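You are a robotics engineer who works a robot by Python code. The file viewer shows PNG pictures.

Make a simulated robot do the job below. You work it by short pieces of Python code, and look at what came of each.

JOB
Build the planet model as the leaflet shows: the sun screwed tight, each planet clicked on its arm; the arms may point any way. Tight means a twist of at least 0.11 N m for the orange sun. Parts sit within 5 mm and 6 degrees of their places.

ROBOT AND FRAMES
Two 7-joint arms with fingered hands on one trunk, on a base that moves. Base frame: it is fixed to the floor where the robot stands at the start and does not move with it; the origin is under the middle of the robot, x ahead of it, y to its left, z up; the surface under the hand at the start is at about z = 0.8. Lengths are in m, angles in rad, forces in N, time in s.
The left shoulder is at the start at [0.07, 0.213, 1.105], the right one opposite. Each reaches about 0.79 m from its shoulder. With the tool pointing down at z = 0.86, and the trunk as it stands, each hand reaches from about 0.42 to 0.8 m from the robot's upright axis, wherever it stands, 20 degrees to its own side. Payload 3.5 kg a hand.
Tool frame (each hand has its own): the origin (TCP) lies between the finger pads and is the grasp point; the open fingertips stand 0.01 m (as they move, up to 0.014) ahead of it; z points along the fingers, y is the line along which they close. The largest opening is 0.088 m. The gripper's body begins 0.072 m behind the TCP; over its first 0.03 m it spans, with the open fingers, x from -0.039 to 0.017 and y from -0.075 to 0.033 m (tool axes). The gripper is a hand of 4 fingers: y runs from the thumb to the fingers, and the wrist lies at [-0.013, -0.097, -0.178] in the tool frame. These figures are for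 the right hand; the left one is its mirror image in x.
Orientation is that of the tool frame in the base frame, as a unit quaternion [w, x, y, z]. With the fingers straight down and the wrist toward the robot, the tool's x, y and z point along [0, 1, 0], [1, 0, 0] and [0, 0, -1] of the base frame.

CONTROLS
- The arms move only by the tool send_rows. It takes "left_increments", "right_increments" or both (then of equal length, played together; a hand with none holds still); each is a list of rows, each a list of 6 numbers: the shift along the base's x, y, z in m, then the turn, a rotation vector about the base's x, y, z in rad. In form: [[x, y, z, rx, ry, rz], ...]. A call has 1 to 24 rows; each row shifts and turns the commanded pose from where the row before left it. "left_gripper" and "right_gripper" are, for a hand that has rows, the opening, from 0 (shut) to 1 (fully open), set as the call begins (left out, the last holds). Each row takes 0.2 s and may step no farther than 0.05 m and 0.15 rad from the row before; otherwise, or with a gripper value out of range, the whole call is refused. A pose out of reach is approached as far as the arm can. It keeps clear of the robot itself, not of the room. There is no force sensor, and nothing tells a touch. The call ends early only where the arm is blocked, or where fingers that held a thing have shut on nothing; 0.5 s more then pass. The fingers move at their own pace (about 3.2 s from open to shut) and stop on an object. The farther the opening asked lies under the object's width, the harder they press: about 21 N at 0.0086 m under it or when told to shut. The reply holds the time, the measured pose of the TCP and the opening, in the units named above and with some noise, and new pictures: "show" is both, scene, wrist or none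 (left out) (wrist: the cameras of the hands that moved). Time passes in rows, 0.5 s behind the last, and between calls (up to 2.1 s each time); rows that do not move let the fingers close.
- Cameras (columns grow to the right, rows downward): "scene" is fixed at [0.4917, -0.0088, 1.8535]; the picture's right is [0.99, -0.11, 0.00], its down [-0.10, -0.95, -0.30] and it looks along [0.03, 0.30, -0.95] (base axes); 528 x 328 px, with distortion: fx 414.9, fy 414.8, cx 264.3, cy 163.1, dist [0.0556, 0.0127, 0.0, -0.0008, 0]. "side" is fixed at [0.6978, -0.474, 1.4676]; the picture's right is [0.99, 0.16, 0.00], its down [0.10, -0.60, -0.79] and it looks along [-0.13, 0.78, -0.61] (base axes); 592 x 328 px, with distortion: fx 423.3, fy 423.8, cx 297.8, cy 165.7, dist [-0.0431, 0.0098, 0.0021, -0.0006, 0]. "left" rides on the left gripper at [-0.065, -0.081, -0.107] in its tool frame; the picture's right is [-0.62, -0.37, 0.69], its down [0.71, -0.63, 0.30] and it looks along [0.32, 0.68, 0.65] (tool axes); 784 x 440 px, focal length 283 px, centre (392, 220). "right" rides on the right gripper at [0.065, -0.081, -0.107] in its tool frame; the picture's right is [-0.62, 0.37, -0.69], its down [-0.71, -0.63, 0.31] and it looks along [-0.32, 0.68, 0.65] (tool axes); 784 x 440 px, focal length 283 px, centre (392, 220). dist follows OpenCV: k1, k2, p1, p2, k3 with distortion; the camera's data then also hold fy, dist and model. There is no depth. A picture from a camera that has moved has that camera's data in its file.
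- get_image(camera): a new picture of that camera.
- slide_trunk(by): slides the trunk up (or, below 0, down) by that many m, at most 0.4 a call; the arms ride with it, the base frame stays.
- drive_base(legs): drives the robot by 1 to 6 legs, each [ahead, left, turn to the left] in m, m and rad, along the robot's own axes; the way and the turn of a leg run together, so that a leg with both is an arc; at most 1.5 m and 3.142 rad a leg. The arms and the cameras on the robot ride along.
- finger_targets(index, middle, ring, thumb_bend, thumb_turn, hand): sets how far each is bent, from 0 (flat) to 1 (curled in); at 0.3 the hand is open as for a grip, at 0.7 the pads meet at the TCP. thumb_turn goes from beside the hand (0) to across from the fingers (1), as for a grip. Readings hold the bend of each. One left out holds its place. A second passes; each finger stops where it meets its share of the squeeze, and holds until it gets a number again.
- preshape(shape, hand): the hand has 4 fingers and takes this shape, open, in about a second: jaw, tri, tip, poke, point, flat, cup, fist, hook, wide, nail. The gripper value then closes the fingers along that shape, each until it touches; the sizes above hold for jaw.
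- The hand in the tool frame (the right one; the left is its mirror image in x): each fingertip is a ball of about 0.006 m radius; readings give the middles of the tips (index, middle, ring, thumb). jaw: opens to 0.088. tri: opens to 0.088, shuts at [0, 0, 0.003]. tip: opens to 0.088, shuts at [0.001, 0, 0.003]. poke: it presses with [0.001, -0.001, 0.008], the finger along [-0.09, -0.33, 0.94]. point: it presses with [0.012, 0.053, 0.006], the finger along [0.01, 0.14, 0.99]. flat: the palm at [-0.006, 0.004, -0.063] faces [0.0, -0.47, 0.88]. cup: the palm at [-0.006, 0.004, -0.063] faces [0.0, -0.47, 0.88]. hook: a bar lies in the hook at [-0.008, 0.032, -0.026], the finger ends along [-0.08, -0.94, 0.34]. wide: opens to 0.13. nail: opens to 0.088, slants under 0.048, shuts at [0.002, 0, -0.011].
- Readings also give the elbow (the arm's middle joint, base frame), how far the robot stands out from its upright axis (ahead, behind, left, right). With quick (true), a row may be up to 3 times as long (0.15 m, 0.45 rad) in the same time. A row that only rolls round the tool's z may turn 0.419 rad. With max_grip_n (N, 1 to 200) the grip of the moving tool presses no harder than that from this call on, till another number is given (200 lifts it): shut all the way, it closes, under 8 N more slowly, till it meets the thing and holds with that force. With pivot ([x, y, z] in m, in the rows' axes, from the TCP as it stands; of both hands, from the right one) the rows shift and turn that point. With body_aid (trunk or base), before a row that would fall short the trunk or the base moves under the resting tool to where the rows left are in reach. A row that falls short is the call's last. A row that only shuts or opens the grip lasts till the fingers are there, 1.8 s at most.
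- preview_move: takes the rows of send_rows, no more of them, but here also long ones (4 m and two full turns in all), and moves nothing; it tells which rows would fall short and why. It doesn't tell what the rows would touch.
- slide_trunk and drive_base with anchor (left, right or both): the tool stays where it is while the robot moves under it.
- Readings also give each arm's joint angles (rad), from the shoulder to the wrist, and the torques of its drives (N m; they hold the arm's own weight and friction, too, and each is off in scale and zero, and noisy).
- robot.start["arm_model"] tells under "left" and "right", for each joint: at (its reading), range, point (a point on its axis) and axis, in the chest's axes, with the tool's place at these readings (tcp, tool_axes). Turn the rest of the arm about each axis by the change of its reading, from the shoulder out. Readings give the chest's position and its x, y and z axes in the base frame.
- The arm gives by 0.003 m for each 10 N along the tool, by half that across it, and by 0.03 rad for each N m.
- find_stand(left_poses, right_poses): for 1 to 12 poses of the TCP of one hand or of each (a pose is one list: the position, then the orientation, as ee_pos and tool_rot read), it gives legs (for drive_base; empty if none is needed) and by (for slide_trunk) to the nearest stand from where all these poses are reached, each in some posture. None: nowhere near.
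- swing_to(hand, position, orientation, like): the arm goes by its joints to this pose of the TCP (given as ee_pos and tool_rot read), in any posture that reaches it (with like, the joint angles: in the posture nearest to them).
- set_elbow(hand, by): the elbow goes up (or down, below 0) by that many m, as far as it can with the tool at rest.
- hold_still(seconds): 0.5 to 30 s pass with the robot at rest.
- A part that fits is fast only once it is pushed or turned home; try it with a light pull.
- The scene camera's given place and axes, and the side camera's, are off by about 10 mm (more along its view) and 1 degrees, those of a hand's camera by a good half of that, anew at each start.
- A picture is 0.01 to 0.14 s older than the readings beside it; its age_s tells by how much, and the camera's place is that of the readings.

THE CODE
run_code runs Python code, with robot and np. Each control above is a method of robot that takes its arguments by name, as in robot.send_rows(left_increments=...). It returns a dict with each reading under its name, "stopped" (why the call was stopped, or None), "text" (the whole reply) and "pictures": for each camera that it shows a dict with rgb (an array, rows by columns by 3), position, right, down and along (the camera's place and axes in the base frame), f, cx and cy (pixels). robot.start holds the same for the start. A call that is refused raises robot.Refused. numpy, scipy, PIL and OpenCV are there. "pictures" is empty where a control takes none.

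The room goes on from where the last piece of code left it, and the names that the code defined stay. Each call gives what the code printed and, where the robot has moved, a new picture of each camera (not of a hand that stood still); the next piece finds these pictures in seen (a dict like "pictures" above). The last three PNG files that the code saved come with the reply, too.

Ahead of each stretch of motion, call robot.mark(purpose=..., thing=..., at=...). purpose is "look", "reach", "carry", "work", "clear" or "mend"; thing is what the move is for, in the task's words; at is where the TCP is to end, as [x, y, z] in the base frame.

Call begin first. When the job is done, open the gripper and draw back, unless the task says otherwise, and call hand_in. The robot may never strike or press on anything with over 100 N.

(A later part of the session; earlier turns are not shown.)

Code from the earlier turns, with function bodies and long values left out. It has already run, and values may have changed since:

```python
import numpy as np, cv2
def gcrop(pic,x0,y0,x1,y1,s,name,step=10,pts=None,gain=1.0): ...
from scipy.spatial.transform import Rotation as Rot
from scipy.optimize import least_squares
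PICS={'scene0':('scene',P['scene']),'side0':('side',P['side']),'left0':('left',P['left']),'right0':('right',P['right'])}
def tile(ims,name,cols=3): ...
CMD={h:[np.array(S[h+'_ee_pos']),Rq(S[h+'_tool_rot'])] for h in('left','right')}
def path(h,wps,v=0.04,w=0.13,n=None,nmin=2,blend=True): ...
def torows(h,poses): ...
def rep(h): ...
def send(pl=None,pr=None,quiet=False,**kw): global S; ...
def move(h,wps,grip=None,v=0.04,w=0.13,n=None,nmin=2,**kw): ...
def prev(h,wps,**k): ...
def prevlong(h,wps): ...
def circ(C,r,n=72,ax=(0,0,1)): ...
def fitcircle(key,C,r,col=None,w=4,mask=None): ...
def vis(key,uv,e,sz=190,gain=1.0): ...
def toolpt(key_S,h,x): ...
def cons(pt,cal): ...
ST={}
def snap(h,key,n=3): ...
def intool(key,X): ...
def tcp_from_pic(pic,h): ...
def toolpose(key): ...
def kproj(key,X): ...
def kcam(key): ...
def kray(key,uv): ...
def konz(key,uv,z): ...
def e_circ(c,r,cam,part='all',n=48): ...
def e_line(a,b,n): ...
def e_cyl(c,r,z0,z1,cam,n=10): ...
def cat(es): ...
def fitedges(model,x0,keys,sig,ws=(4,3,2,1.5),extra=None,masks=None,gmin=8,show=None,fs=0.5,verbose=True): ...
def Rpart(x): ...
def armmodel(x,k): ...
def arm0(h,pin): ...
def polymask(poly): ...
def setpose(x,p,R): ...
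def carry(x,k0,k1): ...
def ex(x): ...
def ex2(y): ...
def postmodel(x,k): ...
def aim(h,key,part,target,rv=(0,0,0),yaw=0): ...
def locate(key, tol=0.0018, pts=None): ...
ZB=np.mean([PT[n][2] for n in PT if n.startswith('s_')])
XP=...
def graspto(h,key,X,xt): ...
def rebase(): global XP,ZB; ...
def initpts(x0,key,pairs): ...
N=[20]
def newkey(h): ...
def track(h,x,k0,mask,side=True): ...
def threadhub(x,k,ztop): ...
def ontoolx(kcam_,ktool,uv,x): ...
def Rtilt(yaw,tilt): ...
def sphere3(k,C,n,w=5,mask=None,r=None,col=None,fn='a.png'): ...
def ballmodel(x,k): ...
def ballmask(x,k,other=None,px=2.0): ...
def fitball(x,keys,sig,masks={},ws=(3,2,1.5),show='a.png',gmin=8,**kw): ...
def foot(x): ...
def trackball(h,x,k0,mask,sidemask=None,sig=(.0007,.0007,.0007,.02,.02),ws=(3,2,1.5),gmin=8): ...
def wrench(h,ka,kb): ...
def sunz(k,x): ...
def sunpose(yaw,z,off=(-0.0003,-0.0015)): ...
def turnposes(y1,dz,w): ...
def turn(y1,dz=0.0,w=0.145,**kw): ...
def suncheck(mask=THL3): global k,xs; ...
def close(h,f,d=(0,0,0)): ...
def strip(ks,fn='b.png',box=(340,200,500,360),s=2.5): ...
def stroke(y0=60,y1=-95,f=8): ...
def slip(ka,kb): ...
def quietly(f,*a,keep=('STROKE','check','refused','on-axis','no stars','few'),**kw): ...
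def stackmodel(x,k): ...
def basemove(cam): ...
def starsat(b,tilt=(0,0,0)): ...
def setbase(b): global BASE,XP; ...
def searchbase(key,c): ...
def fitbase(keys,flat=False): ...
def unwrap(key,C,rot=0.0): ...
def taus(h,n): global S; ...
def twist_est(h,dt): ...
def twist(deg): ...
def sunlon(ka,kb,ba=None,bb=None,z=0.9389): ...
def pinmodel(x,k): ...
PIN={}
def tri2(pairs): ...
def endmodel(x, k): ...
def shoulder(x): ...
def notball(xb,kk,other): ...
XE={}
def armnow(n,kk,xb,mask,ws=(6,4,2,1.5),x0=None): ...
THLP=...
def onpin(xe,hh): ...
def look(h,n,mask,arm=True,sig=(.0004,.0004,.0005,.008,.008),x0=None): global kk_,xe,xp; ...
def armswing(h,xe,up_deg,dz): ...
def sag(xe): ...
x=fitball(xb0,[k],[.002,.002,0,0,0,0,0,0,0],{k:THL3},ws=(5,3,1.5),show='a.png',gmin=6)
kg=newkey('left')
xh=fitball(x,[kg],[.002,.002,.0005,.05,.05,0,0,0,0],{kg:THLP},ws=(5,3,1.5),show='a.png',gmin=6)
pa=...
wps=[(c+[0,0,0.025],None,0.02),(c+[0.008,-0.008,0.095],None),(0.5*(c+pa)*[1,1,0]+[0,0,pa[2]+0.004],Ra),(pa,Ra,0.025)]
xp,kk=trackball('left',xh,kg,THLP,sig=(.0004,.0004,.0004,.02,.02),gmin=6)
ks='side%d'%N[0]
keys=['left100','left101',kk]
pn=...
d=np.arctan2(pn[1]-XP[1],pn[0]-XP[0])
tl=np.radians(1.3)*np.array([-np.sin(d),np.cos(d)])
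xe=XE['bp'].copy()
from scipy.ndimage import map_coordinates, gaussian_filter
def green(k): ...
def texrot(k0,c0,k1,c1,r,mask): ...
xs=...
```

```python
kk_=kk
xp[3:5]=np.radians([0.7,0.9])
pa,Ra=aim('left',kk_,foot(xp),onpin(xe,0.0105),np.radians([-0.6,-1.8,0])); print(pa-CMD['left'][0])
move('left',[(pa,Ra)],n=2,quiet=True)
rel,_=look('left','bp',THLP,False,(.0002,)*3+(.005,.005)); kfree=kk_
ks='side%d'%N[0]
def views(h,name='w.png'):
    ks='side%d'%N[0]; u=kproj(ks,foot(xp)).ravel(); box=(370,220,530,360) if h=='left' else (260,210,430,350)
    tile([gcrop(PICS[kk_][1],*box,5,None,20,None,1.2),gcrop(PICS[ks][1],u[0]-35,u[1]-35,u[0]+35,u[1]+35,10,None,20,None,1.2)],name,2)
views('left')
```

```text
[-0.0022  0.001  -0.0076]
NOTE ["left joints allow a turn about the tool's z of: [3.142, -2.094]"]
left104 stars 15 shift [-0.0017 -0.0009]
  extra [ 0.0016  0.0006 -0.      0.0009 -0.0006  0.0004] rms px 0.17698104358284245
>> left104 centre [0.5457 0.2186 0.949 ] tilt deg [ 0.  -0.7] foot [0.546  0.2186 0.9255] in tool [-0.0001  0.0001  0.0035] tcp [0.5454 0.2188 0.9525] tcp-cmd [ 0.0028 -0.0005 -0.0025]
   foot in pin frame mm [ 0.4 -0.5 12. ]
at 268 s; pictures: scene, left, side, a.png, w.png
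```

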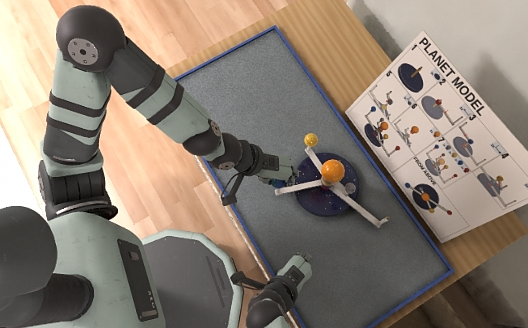

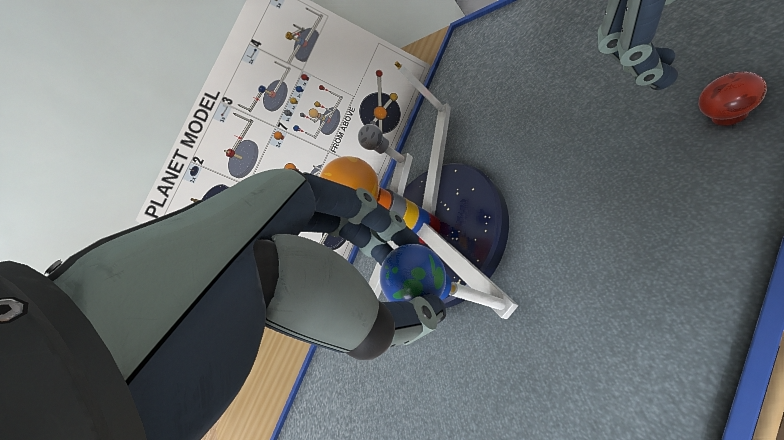

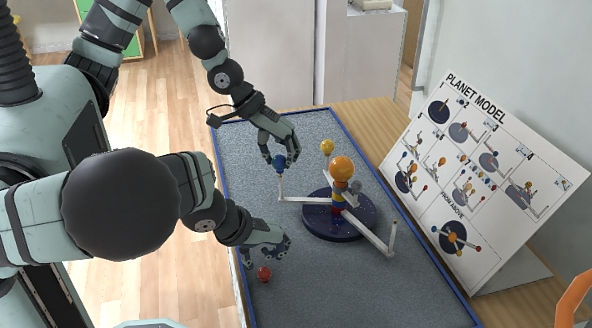

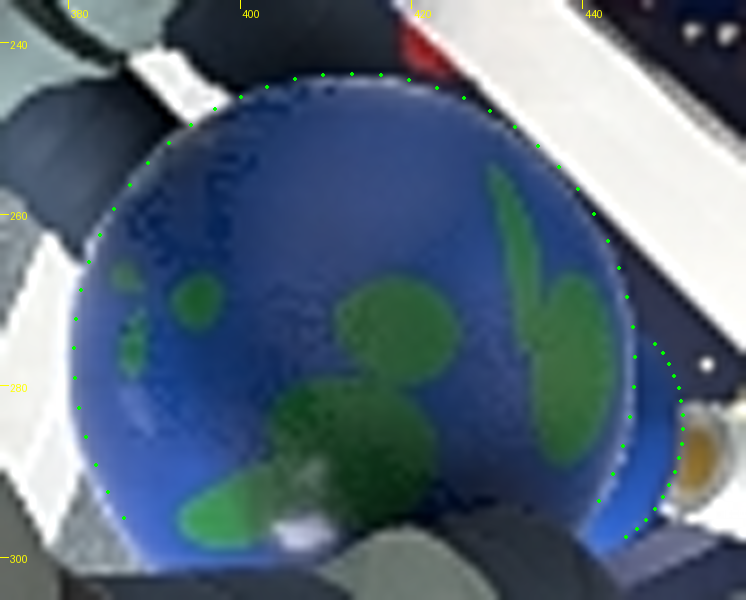

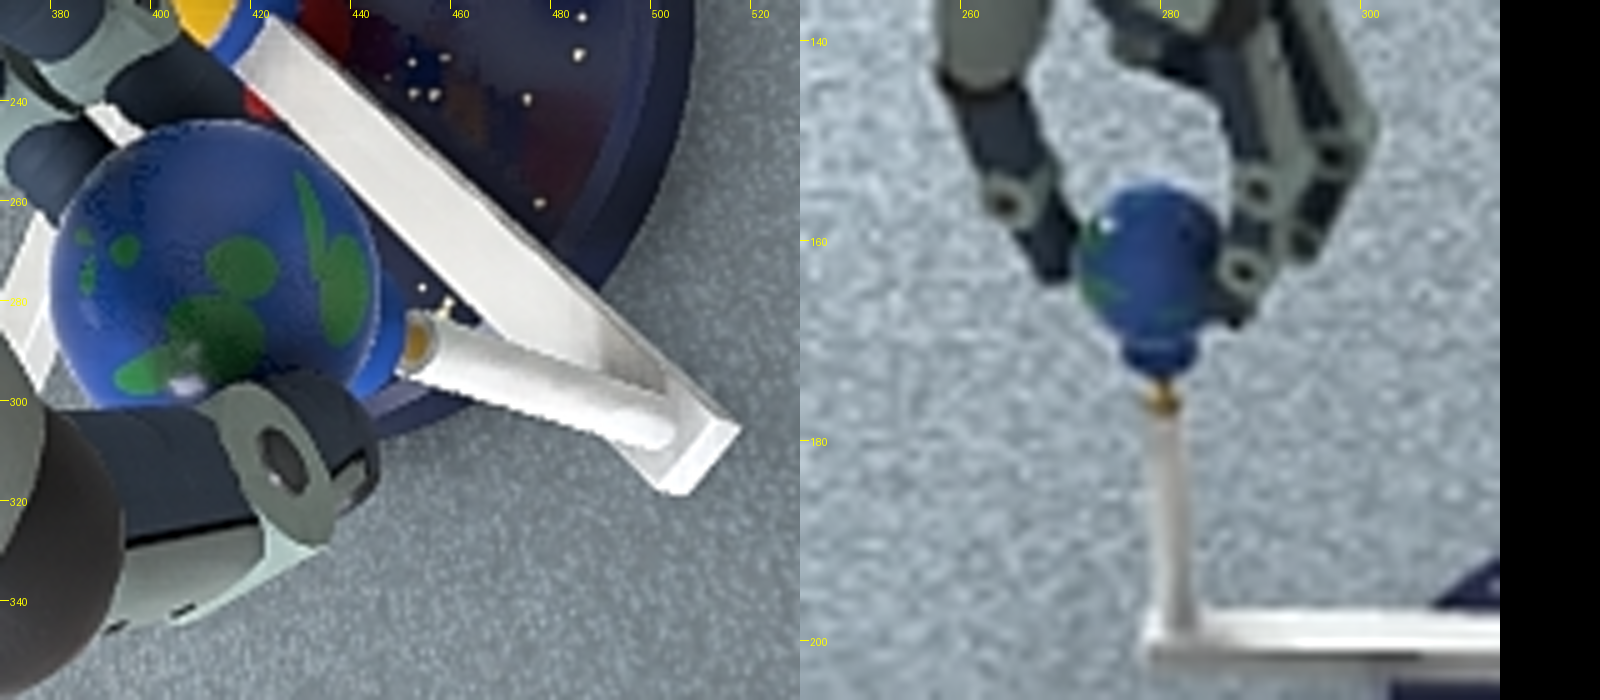

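```python
pa,Ra=aim('left',kk_,foot(xp),onpin(xe,0.0035)); print(pa-CMD['left'][0])
c=CMD['left'][0].copy()
move('left',[(np.r_[pa[:2],c[2]-0.003],None),(pa,None)],n=3,quiet=True)
rel,w=look('left','bp',THLP); views('left')
```

```text
[ 0.0006 -0.0006 -0.0085]
NOTE ["left joints allow a turn about the tool's z of: [3.142, -4.014]"]
left105 stars 16 shift [-0.0002  0.0006]
  extra [ 0.0006 -0.0006 -0.0002 -0.0001  0.0004  0.0002] rms px 0.2062826618875538
>> left105 centre [0.5461 0.218  0.9409] tilt deg [-0.1 -0.8] foot [0.5464 0.218  0.9174] in tool [-0.0001  0.0001  0.0034] tcp [0.5458 0.2182 0.9443] tcp-cmd [ 0.0025 -0.0005 -0.0023]
   wrench on hand [ 2.3 -0.4 -2.8] [-0.05 -0.03 -0.09] dtau [ 0.77 -0.63  0.26  0.11  0.14 -0.11  0.04]
   arm tilt [-0.6 -1.5] dir -173.4 shoulder [0.5464 0.2181 0.9129] foot in pin frame mm [-0.1  0.1  4.5]
at 269 s; pictures: scene, left, side, a.png, w.png
```

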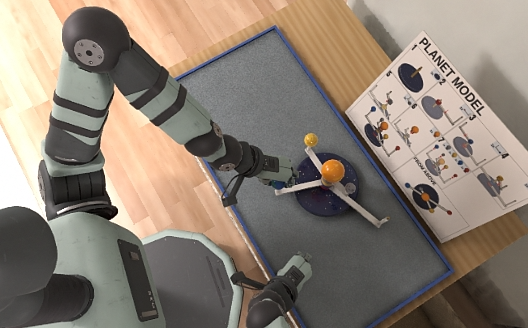

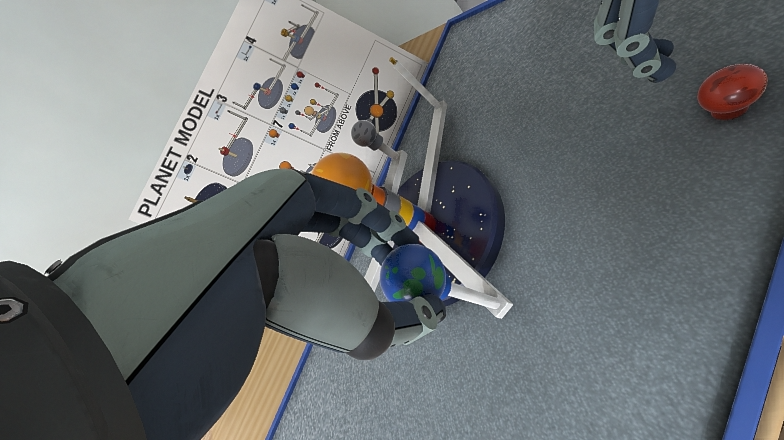

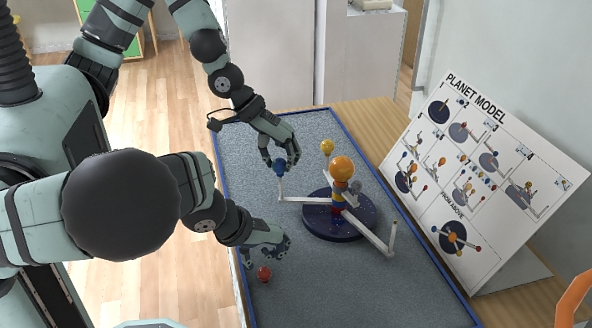

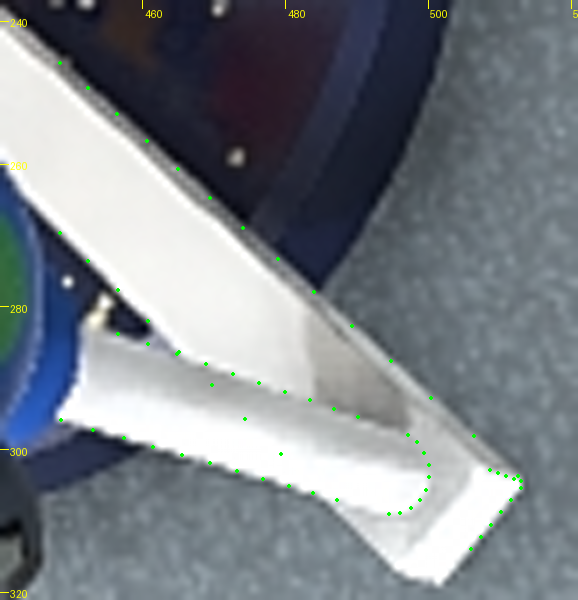

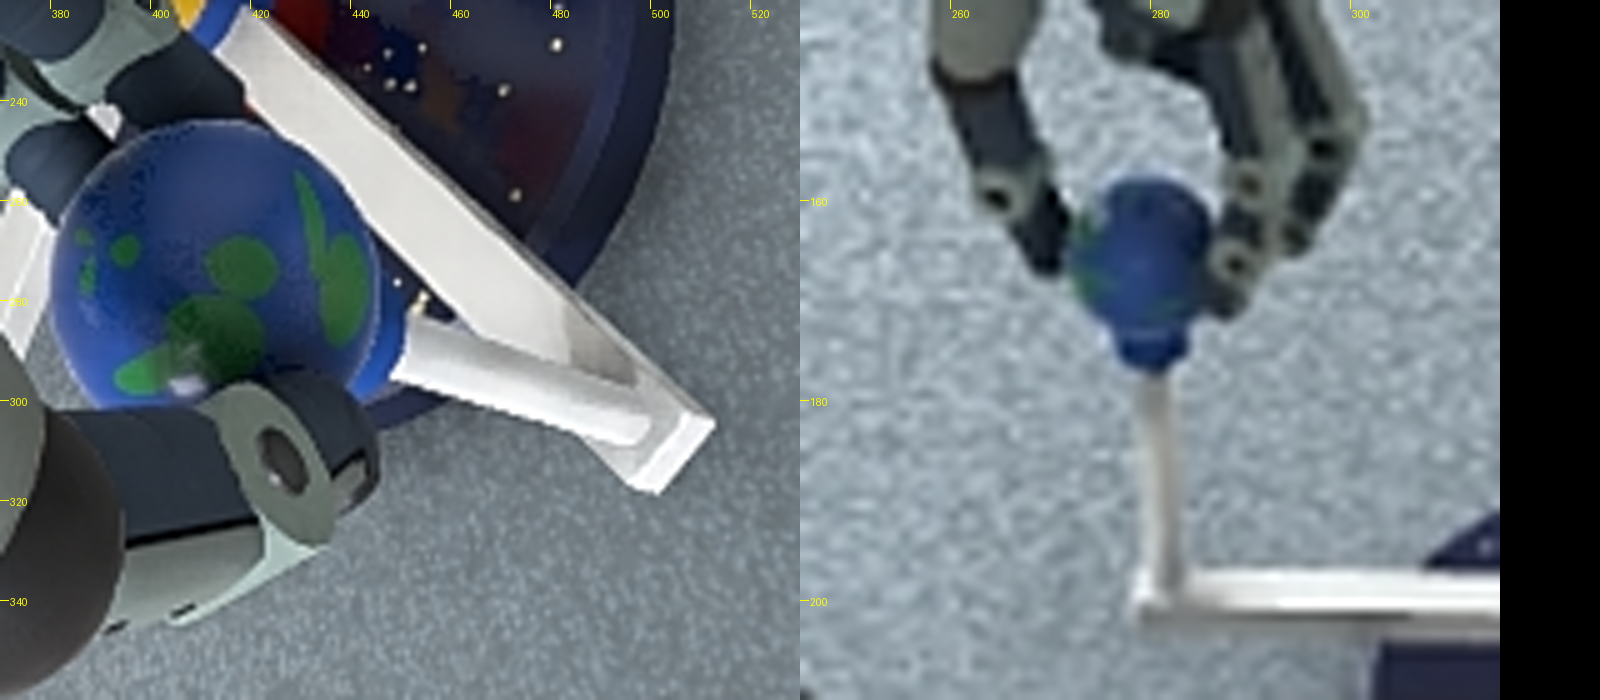

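```python
kfree0=kfree; kfree=kk_
pa=CMD['left'][0]-Rpart(xe)[:,2]*0.009+[-0.0006,0,0]
robot.mark(purpose='work',thing='blue planet',at=[float(v) for v in pa])
move('left',[(pa,None)],n=4,quiet=True)
rel,w=look('left','bp',THLP); wrench('left',kfree0,kk_); views('left')
```

```text
NOTE ["left joints allow a turn about the tool's z of: [3.142, -4.014]"]
left106 stars 14 shift [-0.0015  0.0004]
  extra [ 0.0015 -0.0002 -0.     -0.0002  0.0001 -0.    ] rms px 0.1528947296584214
>> left106 centre [0.5457 0.218  0.9348] tilt deg [-0.2 -0.6] foot [0.5459 0.218  0.9112] in tool [ 0.0006 -0.0002  0.003 ] tcp [0.5456 0.2175 0.9378] tcp-cmd [ 0.0027 -0.0011  0.0003]
   wrench on hand [-2.4 -0.1  5. ] [0.01 0.07 0.03] dtau [-1.35 -0.2  -0.88  0.32  0.17  0.03 -0.05]
   arm tilt [-0.3 -2.2] dir -173.5 shoulder [0.5456 0.218  0.9112] foot in pin frame mm [-0.3  0.1  0.1]
   wrench on hand [-0.2 -0.5  2.2] [-0.04  0.04 -0.07] dtau [-0.58 -0.83 -0.62  0.43  0.31 -0.08 -0.01]
at 270 s; pictures: scene, left, side, a.png, w.png
```

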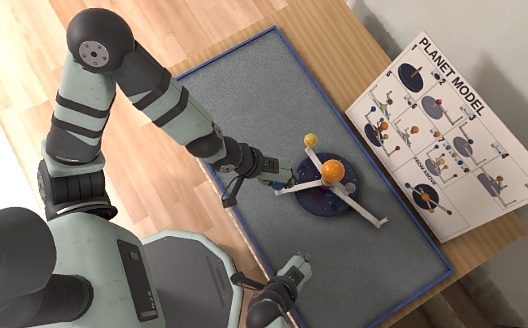

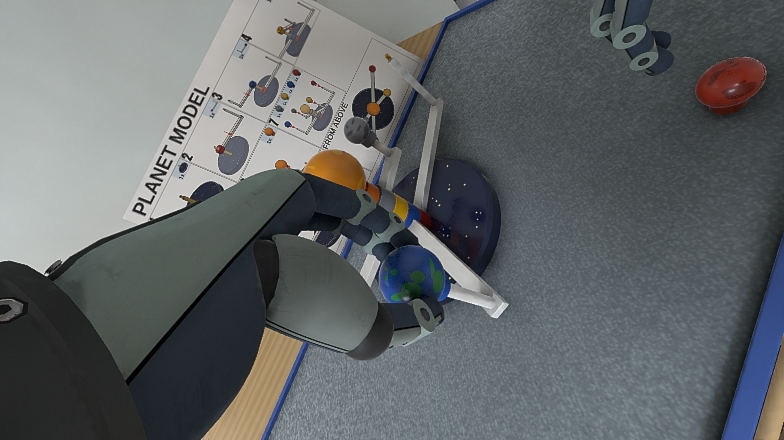

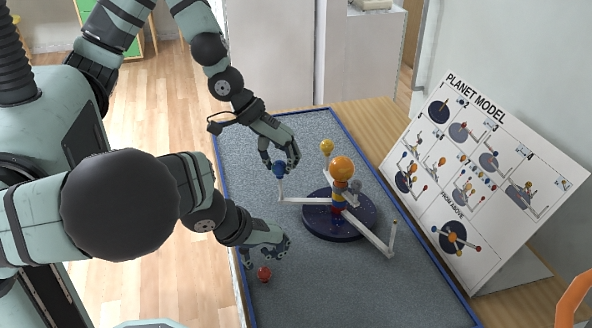

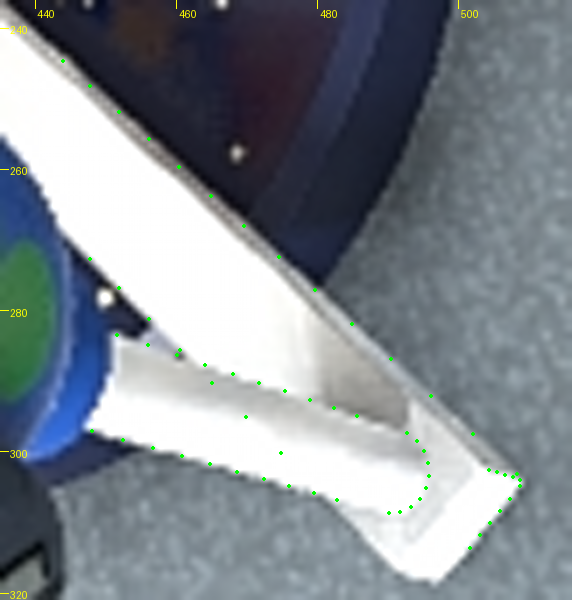

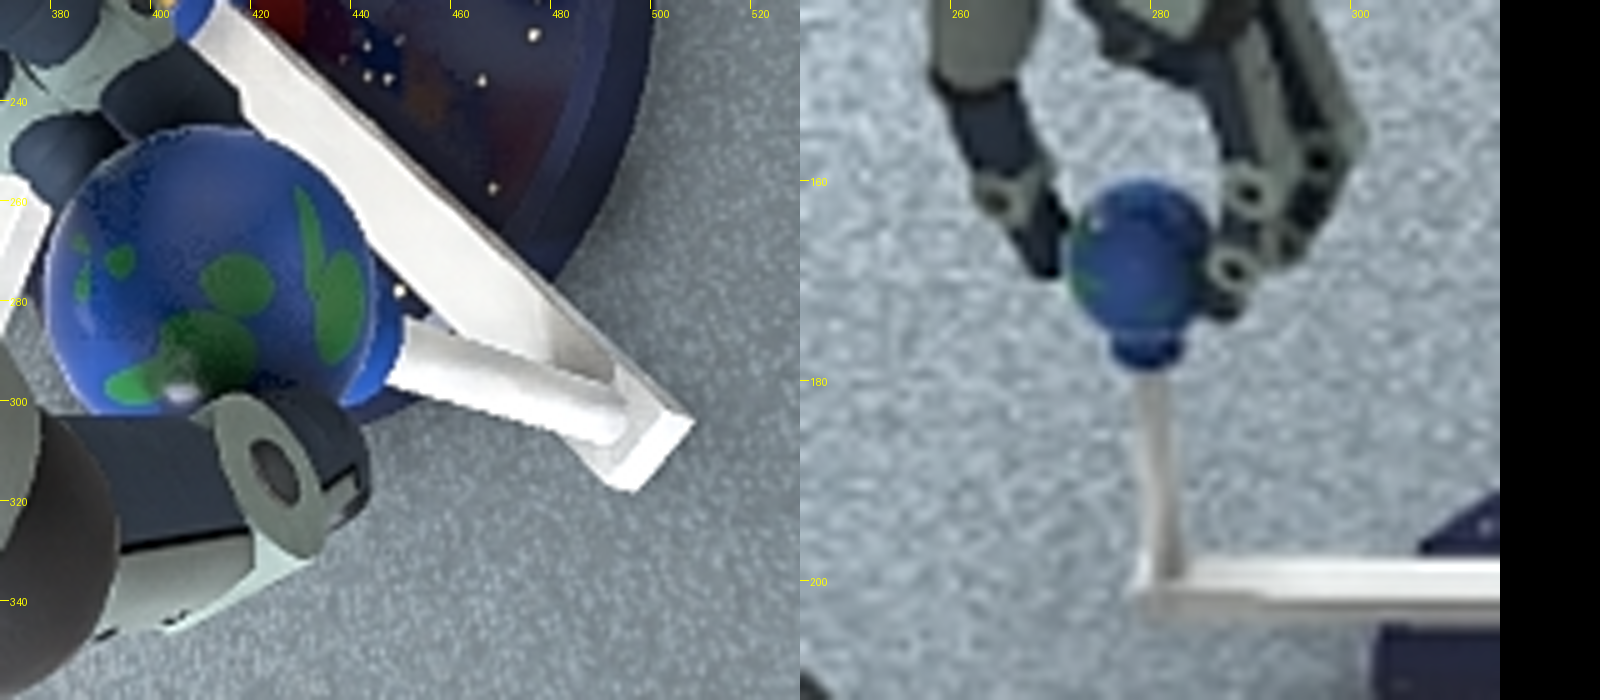

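```python
pa=CMD['left'][0]+[-0.0002,0,-0.003]
move('left',[(pa,None)],n=2,quiet=True)
rel,w=look('left','bp',THLP); wrench('left',kfree0,kk_); views('left'); print(sag(xe)); kpress=kk_
```

```text
NOTE ["left joints allow a turn about the tool's z of: [3.142, -4.014]"]
left107 stars 15 shift [-0.0017 -0.0004]
  extra [ 0.0008  0.0003  0.0009  0.0003 -0.0001 -0.0004] rms px 0.23691437099601792
>> left107 centre [0.5445 0.2178 0.934 ] tilt deg [-0.2 -0.6] foot [0.5448 0.2177 0.9104] in tool [ 0.0005 -0.0004  0.0027] tcp [0.5447 0.2173 0.9367] tcp-cmd [ 0.002  -0.0013  0.0022]
   wrench on hand [-2.1 -0.2  7.8] [0.03 0.11 0.02] dtau [-2.58  0.1  -1.51  1.17  0.35 -0.24 -0.07]
   arm tilt [ 0. -3.] dir -173.6 shoulder [0.5448 0.2178 0.9093] foot in pin frame mm [-0.   0.1  1.1]
   wrench on hand [ 0.2 -0.6  5. ] [-0.02  0.08 -0.07] dtau [-1.81 -0.53 -1.25  1.28  0.49 -0.35 -0.03]
2.961677184942135
at 271 s; pictures: scene, side, a.png, w.png
```

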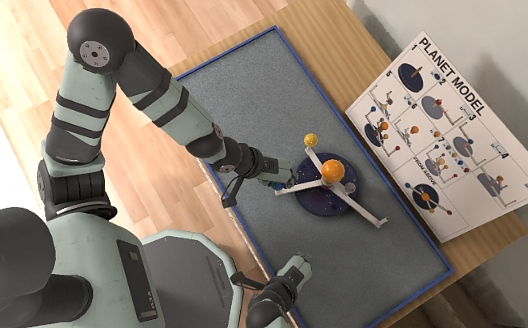

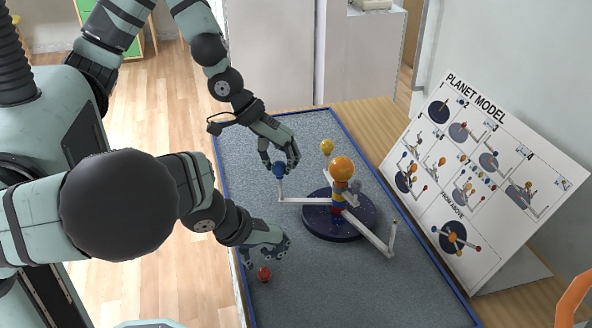

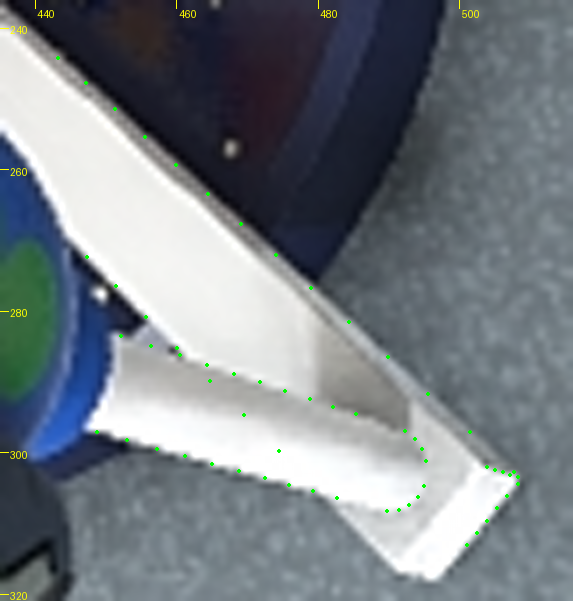

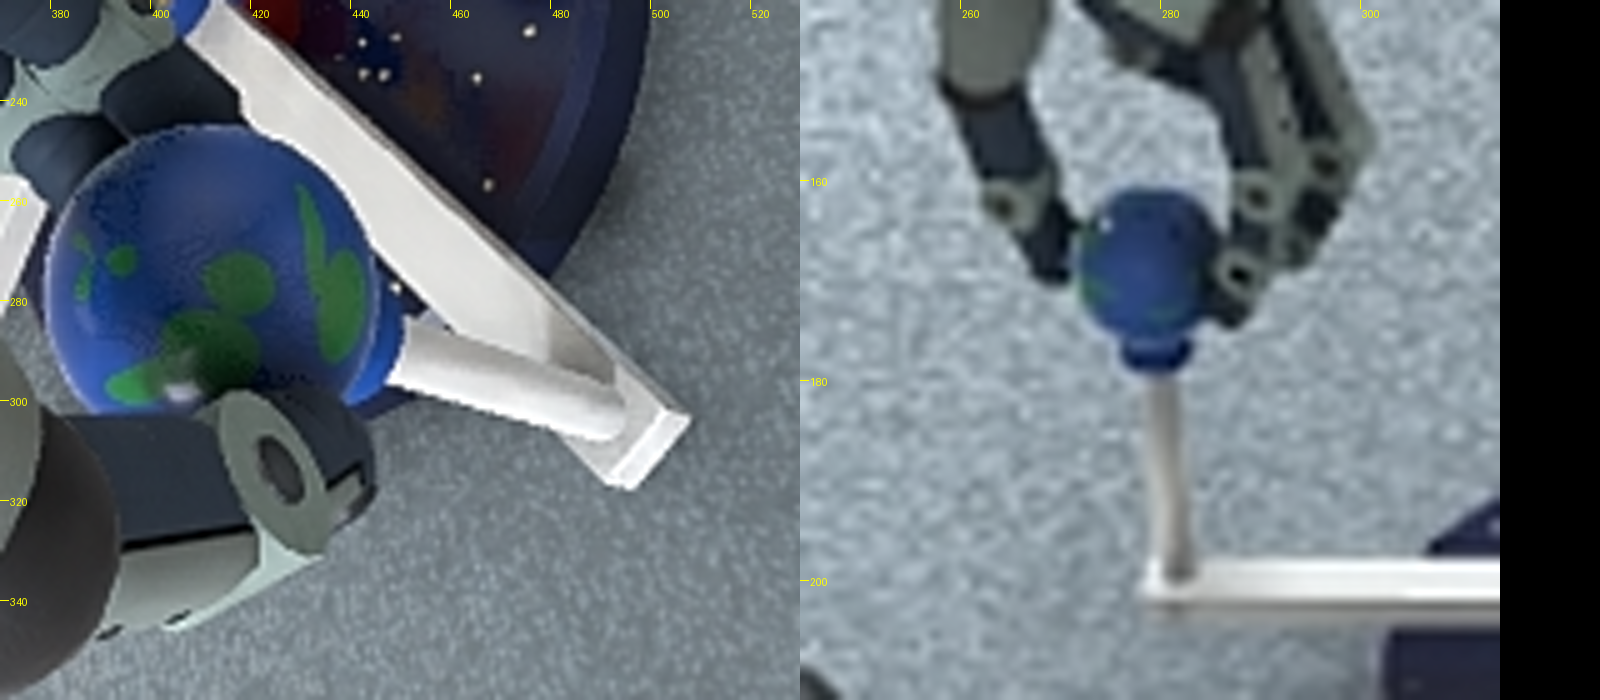

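```python
CP=[c.copy() for c in CMD['left']]
pa,_=armswing('left',xe,4.0,0.0055); _,Ra=armswing('left',xe,3.0,0); pa=pa+[-0.0008,0,0]; print(pa-CMD['left'][0])
robot.mark(purpose='work',thing='blue planet',at=[float(v) for v in pa])
move('left',[(pa,Ra)],n=4,quiet=True)
x0=xe.copy(); a_=xe[5]; x0[3:5]+=np.radians(3.8)*np.array([np.sin(a_),-np.cos(a_)])
rel,w=look('left','bp',THLP,x0=x0); wrench('left',kfree0,kk_); views('left'); print(sag(xe))
```

```text
[0.0052 0.0007 0.0145]
NOTE ["left joints allow a turn about the tool's z of: [3.316, -1.745]"]
left108 stars 15 shift [-0.001   0.0009]
  extra [ 0.0018 -0.0007 -0.0006 -0.0004  0.0008  0.0003] rms px 0.15529995219000028
>> left108 centre [0.5504 0.2171 0.9431] tilt deg [-0.7  2.6] foot [0.5493 0.2168 0.9196] in tool [-0.0002 -0.0007  0.0031] tcp [0.551  0.2174 0.9462] tcp-cmd [ 0.0031 -0.0019 -0.0028]
   wrench on hand [ 0.5 -0.2 -3.6] [ 0.   -0.07 -0.05] dtau [ 1.19  0.11  0.56 -0.92 -0.08  0.15  0.07]
   arm tilt [-1.2  1.1] dir -172.4 shoulder [0.5495 0.2168 0.9189] foot in pin frame mm [ 0.2 -0.1  0.7]
   wrench on hand [ 2.6 -0.5 -6.3] [-0.06 -0.09 -0.15] dtau [ 1.96 -0.52  0.82 -0.81  0.06  0.04  0.11]
-1.2948462529499172
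at 272 s; pictures: scene, left, side, a.png, w.png
```

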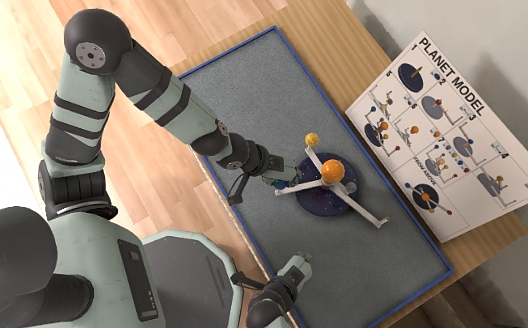

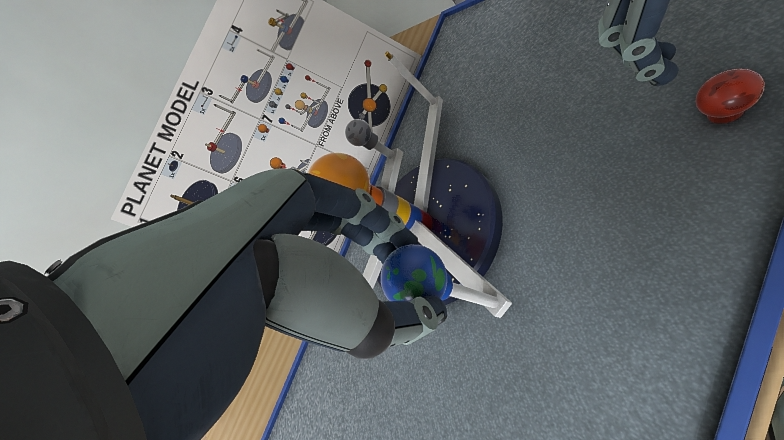

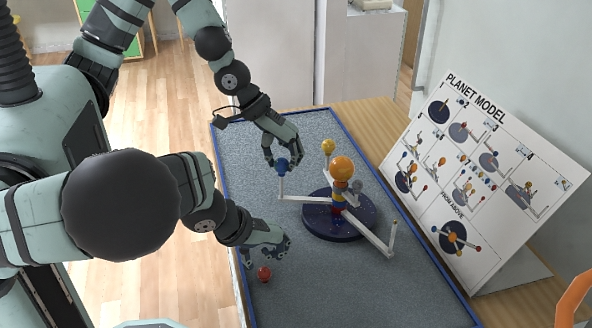

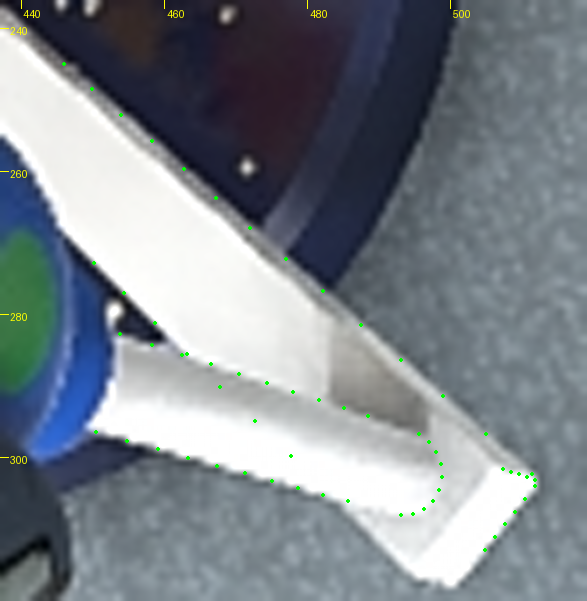

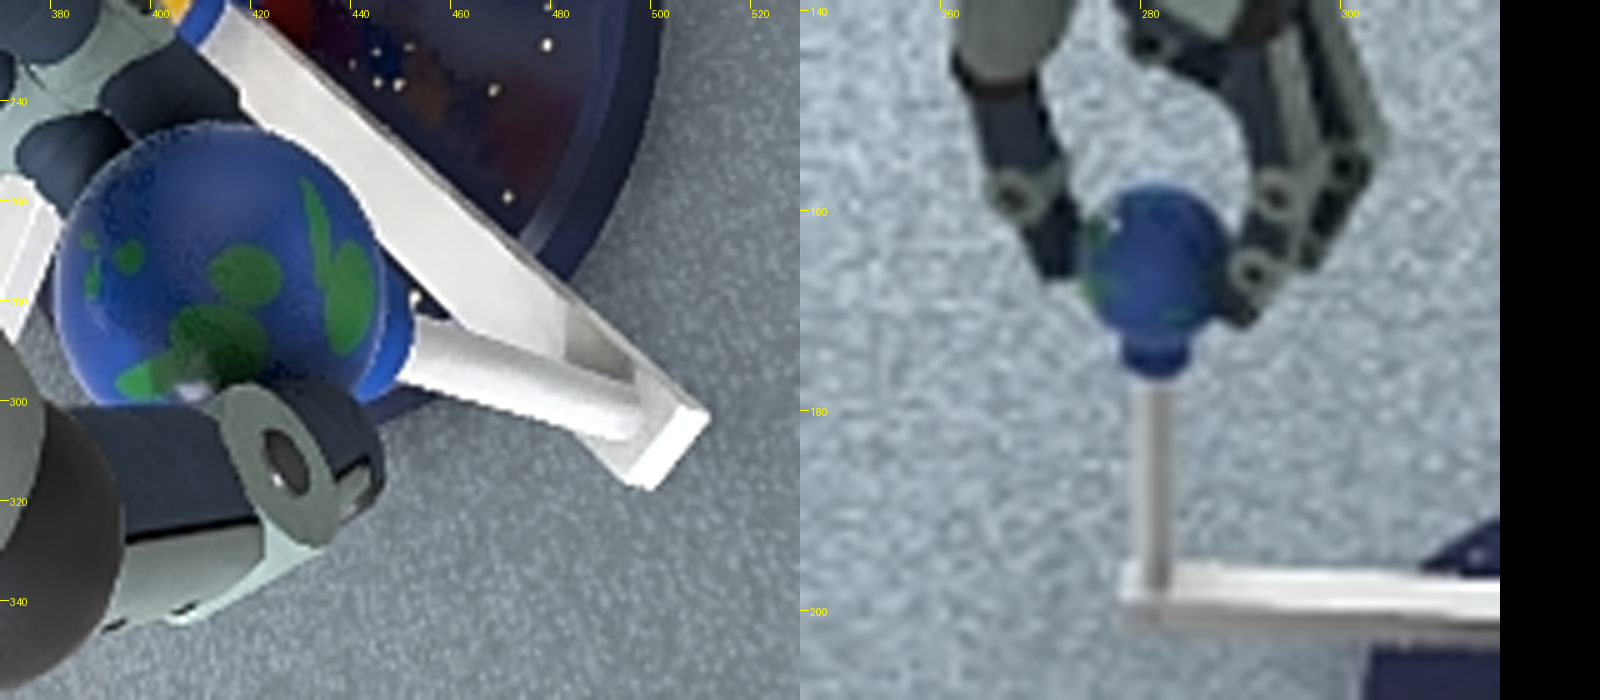

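```python
kprev=kk_
pa=CMD['left'][0]+[0.0003,0.0003,0.0027]
move('left',[(pa,None)],n=2,quiet=True)
rel,w=look('left','bp',THLP); wrench('left',kprev,kk_); views('left'); print(sag(xe))
```

```text
NOTE ["left joints allow a turn about the tool's z of: [3.316, -1.92]"]
left109 stars 15 shift [-0.002  -0.0013]
  extra [ 0.0019  0.0009 -0.0002  0.0007 -0.0007  0.0008] rms px 0.12250242300924999
>> left109 centre [0.5496 0.218  0.9451] tilt deg [-1.   2.7] foot [0.5485 0.2176 0.9216] in tool [-0.0008 -0.0006  0.0032] tcp [0.5502 0.2188 0.9483] tcp-cmd [ 0.002  -0.0008 -0.0034]
   wrench on hand [-0.6 -0.7 -1.2] [ 0.09 -0.08  0.11] dtau [ 0.37  0.94 -0.08 -0.82 -0.05  0.06 -0.04]
   arm tilt [-1.   0.2] dir -172.6 shoulder [0.5484 0.2168 0.9168] foot in pin frame mm [-0.2 -0.7  4.9]
   wrench on hand [-1.1 -0.5  2.5] [ 0.09 -0.01  0.17] dtau [-0.82  0.83 -0.64  0.1   0.03 -0.09 -0.11]
-0.33102476689343735
at 274 s; pictures: scene, side, a.png, w.png
```

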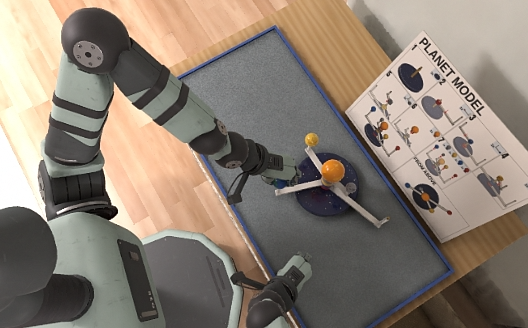

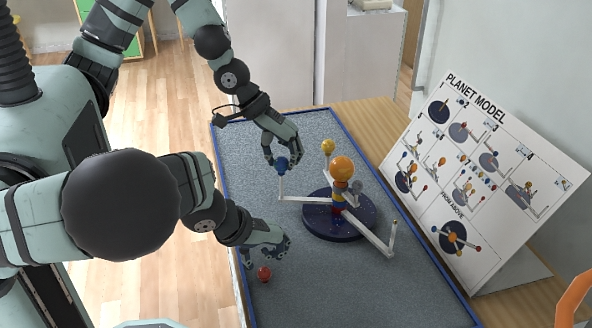

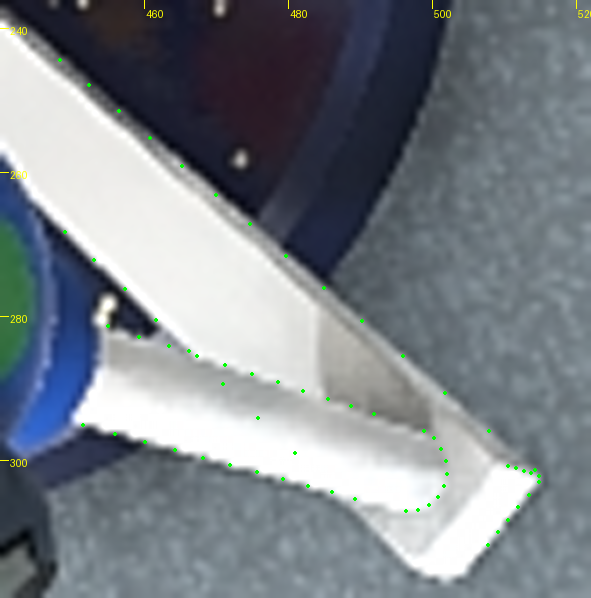

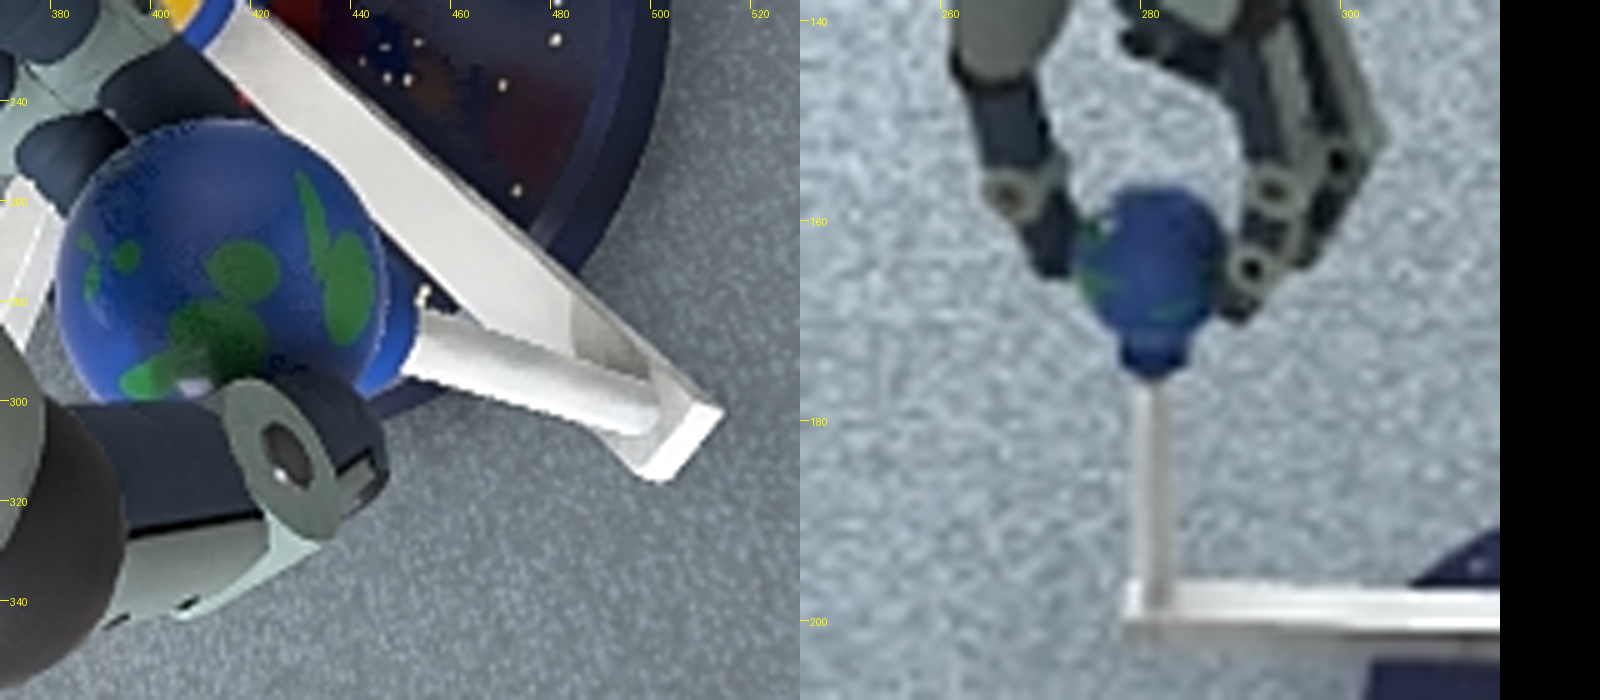

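```python
ks_=[k for k in ST if (k.startswith('left') or k.startswith('right')) and int(''.join(c for c in k if c.isdigit()) or 0)>=78]
prev={}
for k in ks_:
    h='left' if k[0]=='l' else 'right'
    c=ST[k]['cmd'][h]; p,R=toolpose(k)
    print(k,'cmd',c[0],'tcp-cmd mm',((p-c[0])*1000).round(1),'read-cmd',((np.array(ST[k][h+'_ee_pos'])-c[0])*1000).round(1),'tau',np.round(ST[k][h+'_joint torques'],2),'open %.3f'%ST[k].get(h+'_gripper_opening',ST[k].get(h+'_opening',0)))
print(ST[kk_].keys())
```

```text
right78 cmd [0.7116 0.1916 0.956 ] tcp-cmd mm [0.8 0.5 2.2] read-cmd [-0.4  0.2  1.2] tau [15.49  2.21  4.18 -2.96 -0.69  0.42  0.03] open 0.016
right79 cmd [0.7096 0.19   0.9449] tcp-cmd mm [0.1 0.2 2.5] read-cmd [-0.5  0.3  0.7] tau [16.13  2.54  4.39 -3.07 -0.67  0.31 -0.04] open 0.016
right80 cmd [0.7102 0.1903 0.9376] tcp-cmd mm [ 0.3 -0.2  2. ] read-cmd [-1.1 -1.   1. ] tau [14.95  1.99  4.2  -2.52 -0.73  0.12 -0.04] open 0.016
right81 cmd [0.7103 0.1897 0.9341] tcp-cmd mm [ 0.4 -0.8  1.5] read-cmd [-0.2 -0.6  0.4] tau [14.87  1.31  4.44 -2.99 -0.67  0.38  0.02] open 0.016
right82 cmd [0.7103 0.1897 0.9301] tcp-cmd mm [ 0.2 -0.8  3.9] read-cmd [ 0.1 -2.2  2.7] tau [12.72  1.09  3.48 -1.95 -0.49 -0.17 -0.04] open 0.014
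right83 cmd [0.7103 0.1897 0.9283] tcp-cmd mm [ 0.5 -0.6  5.3] read-cmd [ 0.4 -2.   4. ] tau [12.07 -0.06  3.15 -1.85 -0.6  -0.2  -0.03] open 0.015
right84 cmd [0.7094 0.1908 0.9368] tcp-cmd mm [-0.9  0.1  1.6] read-cmd [-2.   0.3  0.1] tau [16.29  1.8   5.16 -2.81 -1.02  0.34  0.1 ] open 0.015
right85 cmd [0.7092 0.191  0.9385] tcp-cmd mm [-0.3  0.2  0.4] read-cmd [-1.5  0.4 -1.1] tau [18.28  2.52  5.25 -4.91 -1.03  0.87 -0.03] open 0.015
right86 cmd [0.7098 0.1904 0.9355] tcp-cmd mm [-0.3 -0.   1.7] read-cmd [0.3 0.  0. ] tau [15.54  1.87  4.2  -3.05 -0.66  0.33 -0.03] open 0.041
left87 cmd [0.567  0.6702 0.8741] tcp-cmd mm [-1.7 -0.3 -2.8] read-cmd [-0.3  0.4 -3.7] tau [12.86 -6.37  3.02 -3.64 -0.34  0.36  0.05] open 0.045
left88 cmd [0.5689 0.6701 0.8379] tcp-cmd mm [-0.7 -1.  -1.6] read-cmd [ 0.2  0.5 -1.9] tau [13.31 -5.02  2.87 -3.45 -0.29  0.37  0.06] open 0.045
left89 cmd [0.5676 0.6702 0.8364] tcp-cmd mm [ 0.4  0.  -2.5] read-cmd [ 1.9  0.7 -0.5] tau [13.04 -5.35  2.71 -3.73 -0.33  0.36  0.05] open 0.024
right90 cmd [0.5528 0.0263 0.869 ] tcp-cmd mm [ 2.6 -0.4  2.9] read-cmd [ 0.1 -0.1  2. ] tau [11.44 -0.64  4.28 -0.93 -0.42  0.39 -0.06] open 0.041
left91 cmd [0.6353 0.3161 0.961 ] tcp-cmd mm [ 0.2  0.9 -1.7] read-cmd [-0.1  0.9 -0.8] tau [12.67 -0.29  3.02 -3.09 -0.03  0.49  0.01] open 0.023
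left92 cmd [0.6369 0.3136 0.9488] tcp-cmd mm [ 1.7  0.2 -0.8] read-cmd [ 1.3 -0.  -1.8] tau [11.99 -0.62  2.81 -3.54  0.    0.4  -0.01] open 0.023
left93 cmd [0.6355 0.3143 0.9459] tcp-cmd mm [ 1.7 -0.1 -0.9] read-cmd [ 1.  -1.3 -2.3] tau [12.15 -0.19  3.04 -3.35  0.05  0.43  0.05] open 0.023
left94 cmd [0.6354 0.3147 0.9396] tcp-cmd mm [ 1.8 -0.1 -0.8] read-cmd [ 2.1  0.2 -1.3] tau [11.81 -1.1   3.14 -2.33  0.09  0.18  0.06] open 0.023
left95 cmd [0.6354 0.3155 0.9324] tcp-cmd mm [ 1.7 -0.   3.6] read-cmd [ 2.1 -0.4  2.9] tau [ 8.2  -1.24  2.1  -1.14 -0.26 -0.37 -0.01] open 0.023
left96 cmd [0.6354 0.3155 0.9306] tcp-cmd mm [1.8 0.2 4.5] read-cmd [1.6 0.8 5. ] tau [ 7.01 -1.14  2.65 -0.39 -0.24 -0.51 -0.04] open 0.023
left97 cmd [0.6375 0.3107 0.9443] tcp-cmd mm [ 1.6  0.1 -1.1] read-cmd [ 3.   0.1 -2.5] tau [12.32 -0.78  3.67 -3.02 -0.43  0.28  0.01] open 0.023
left98 cmd [0.6378 0.3101 0.9467] tcp-cmd mm [ 1.2  0.3 -2.9] read-cmd [ 1.3 -0.5 -2.9] tau [13.8  -0.62  3.95 -3.35 -0.06  0.45  0.11] open 0.022
left99 cmd [0.6363 0.3134 0.9401] tcp-cmd mm [ 1.2  0.3 -1.5] read-cmd [ 0.8  1.5 -2.6] tau [12.47 -0.25  2.86 -3.08  0.12  0.43  0.05] open 0.047
left100 cmd [0.4819 0.2787 0.8743] tcp-cmd mm [ 0.7 -1.6 -1.7] read-cmd [-1.2 -1.3 -2.5] tau [ 8.41 -4.13  3.83 -0.53 -0.53  0.39  0.  ] open 0.048
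left101 cmd [0.4826 0.2801 0.837 ] tcp-cmd mm [ 1.3 -1.8 -1.9] read-cmd [ 0.6 -1.3 -1.3] tau [ 9.55 -2.78  3.62  0.21 -0.59  0.35 -0.01] open 0.048
left102 cmd [0.482  0.2794 0.8372] tcp-cmd mm [ 1.7 -1.5 -0.8] read-cmd [ 2.7 -1.  -1. ] tau [ 9.35 -3.23  3.86  0.32 -0.51  0.28  0.05] open 0.026
left103 cmd [0.5448 0.2183 0.9626] tcp-cmd mm [ 3.2 -1.  -4. ] read-cmd [ 1.3  0.1 -3.9] tau [ 9.67 -0.61  3.05 -2.61 -0.3   0.41 -0.01] open 0.025
left104 cmd [0.5427 0.2193 0.9551] tcp-cmd mm [ 2.8 -0.5 -2.5] read-cmd [ 2.1  0.  -3.9] tau [ 8.7  -0.91  3.2  -2.34 -0.38  0.52  0.  ] open 0.025
left105 cmd [0.5433 0.2187 0.9466] tcp-cmd mm [ 2.5 -0.5 -2.3] read-cmd [ 2.3 -0.8 -2.3] tau [ 9.47 -1.54  3.46 -2.23 -0.24  0.41  0.04] open 0.025
left106 cmd [0.5429 0.2186 0.9376] tcp-cmd mm [ 2.7 -1.1  0.3] read-cmd [ 2.  -1.9 -0.2] tau [ 8.12 -1.74  2.58 -1.91 -0.07  0.44 -0.01] open 0.025
left107 cmd [0.5427 0.2186 0.9346] tcp-cmd mm [ 2.  -1.3  2.2] read-cmd [ 1.2 -0.9  0. ] tau [ 6.89 -1.44  1.95 -1.06  0.11  0.17 -0.03] open 0.025
left108 cmd [0.5479 0.2193 0.949 ] tcp-cmd mm [ 3.1 -1.9 -2.8] read-cmd [ 2.5 -2.  -1.9] tau [10.66 -1.43  4.02 -3.15 -0.32  0.56  0.11] open 0.025
left109 cmd [0.5482 0.2196 0.9517] tcp-cmd mm [ 2.  -0.8 -3.4] read-cmd [ 1.6  0.3 -4.5] tau [ 9.84 -0.6   3.38 -3.05 -0.29  0.47  0.  ] open 0.024
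dict_keys(['stopped', 'text', 't', 'left_ee_pos', 'left_tool_rot', 'left_opening', 'left_shape', 'left_bend', 'left_fingertips', 'left_joint angles', 'left_joint torques', 'left_elbow', 'right_ee_pos', 'right_tool_rot', 'right_opening', 'right_shape', 'right_bend', 'right_fingertips', 'right_joint angles', 'right_joint torques', 'right_elbow', "left joints allow a turn about the tool's z of", 'trunk travel left (down, up)', 'robot x, y, heading', 'stands out', 'chest position', 'chest axes', 'cmd'])
at 274 s; pictures: none, as the robot has not moved
```

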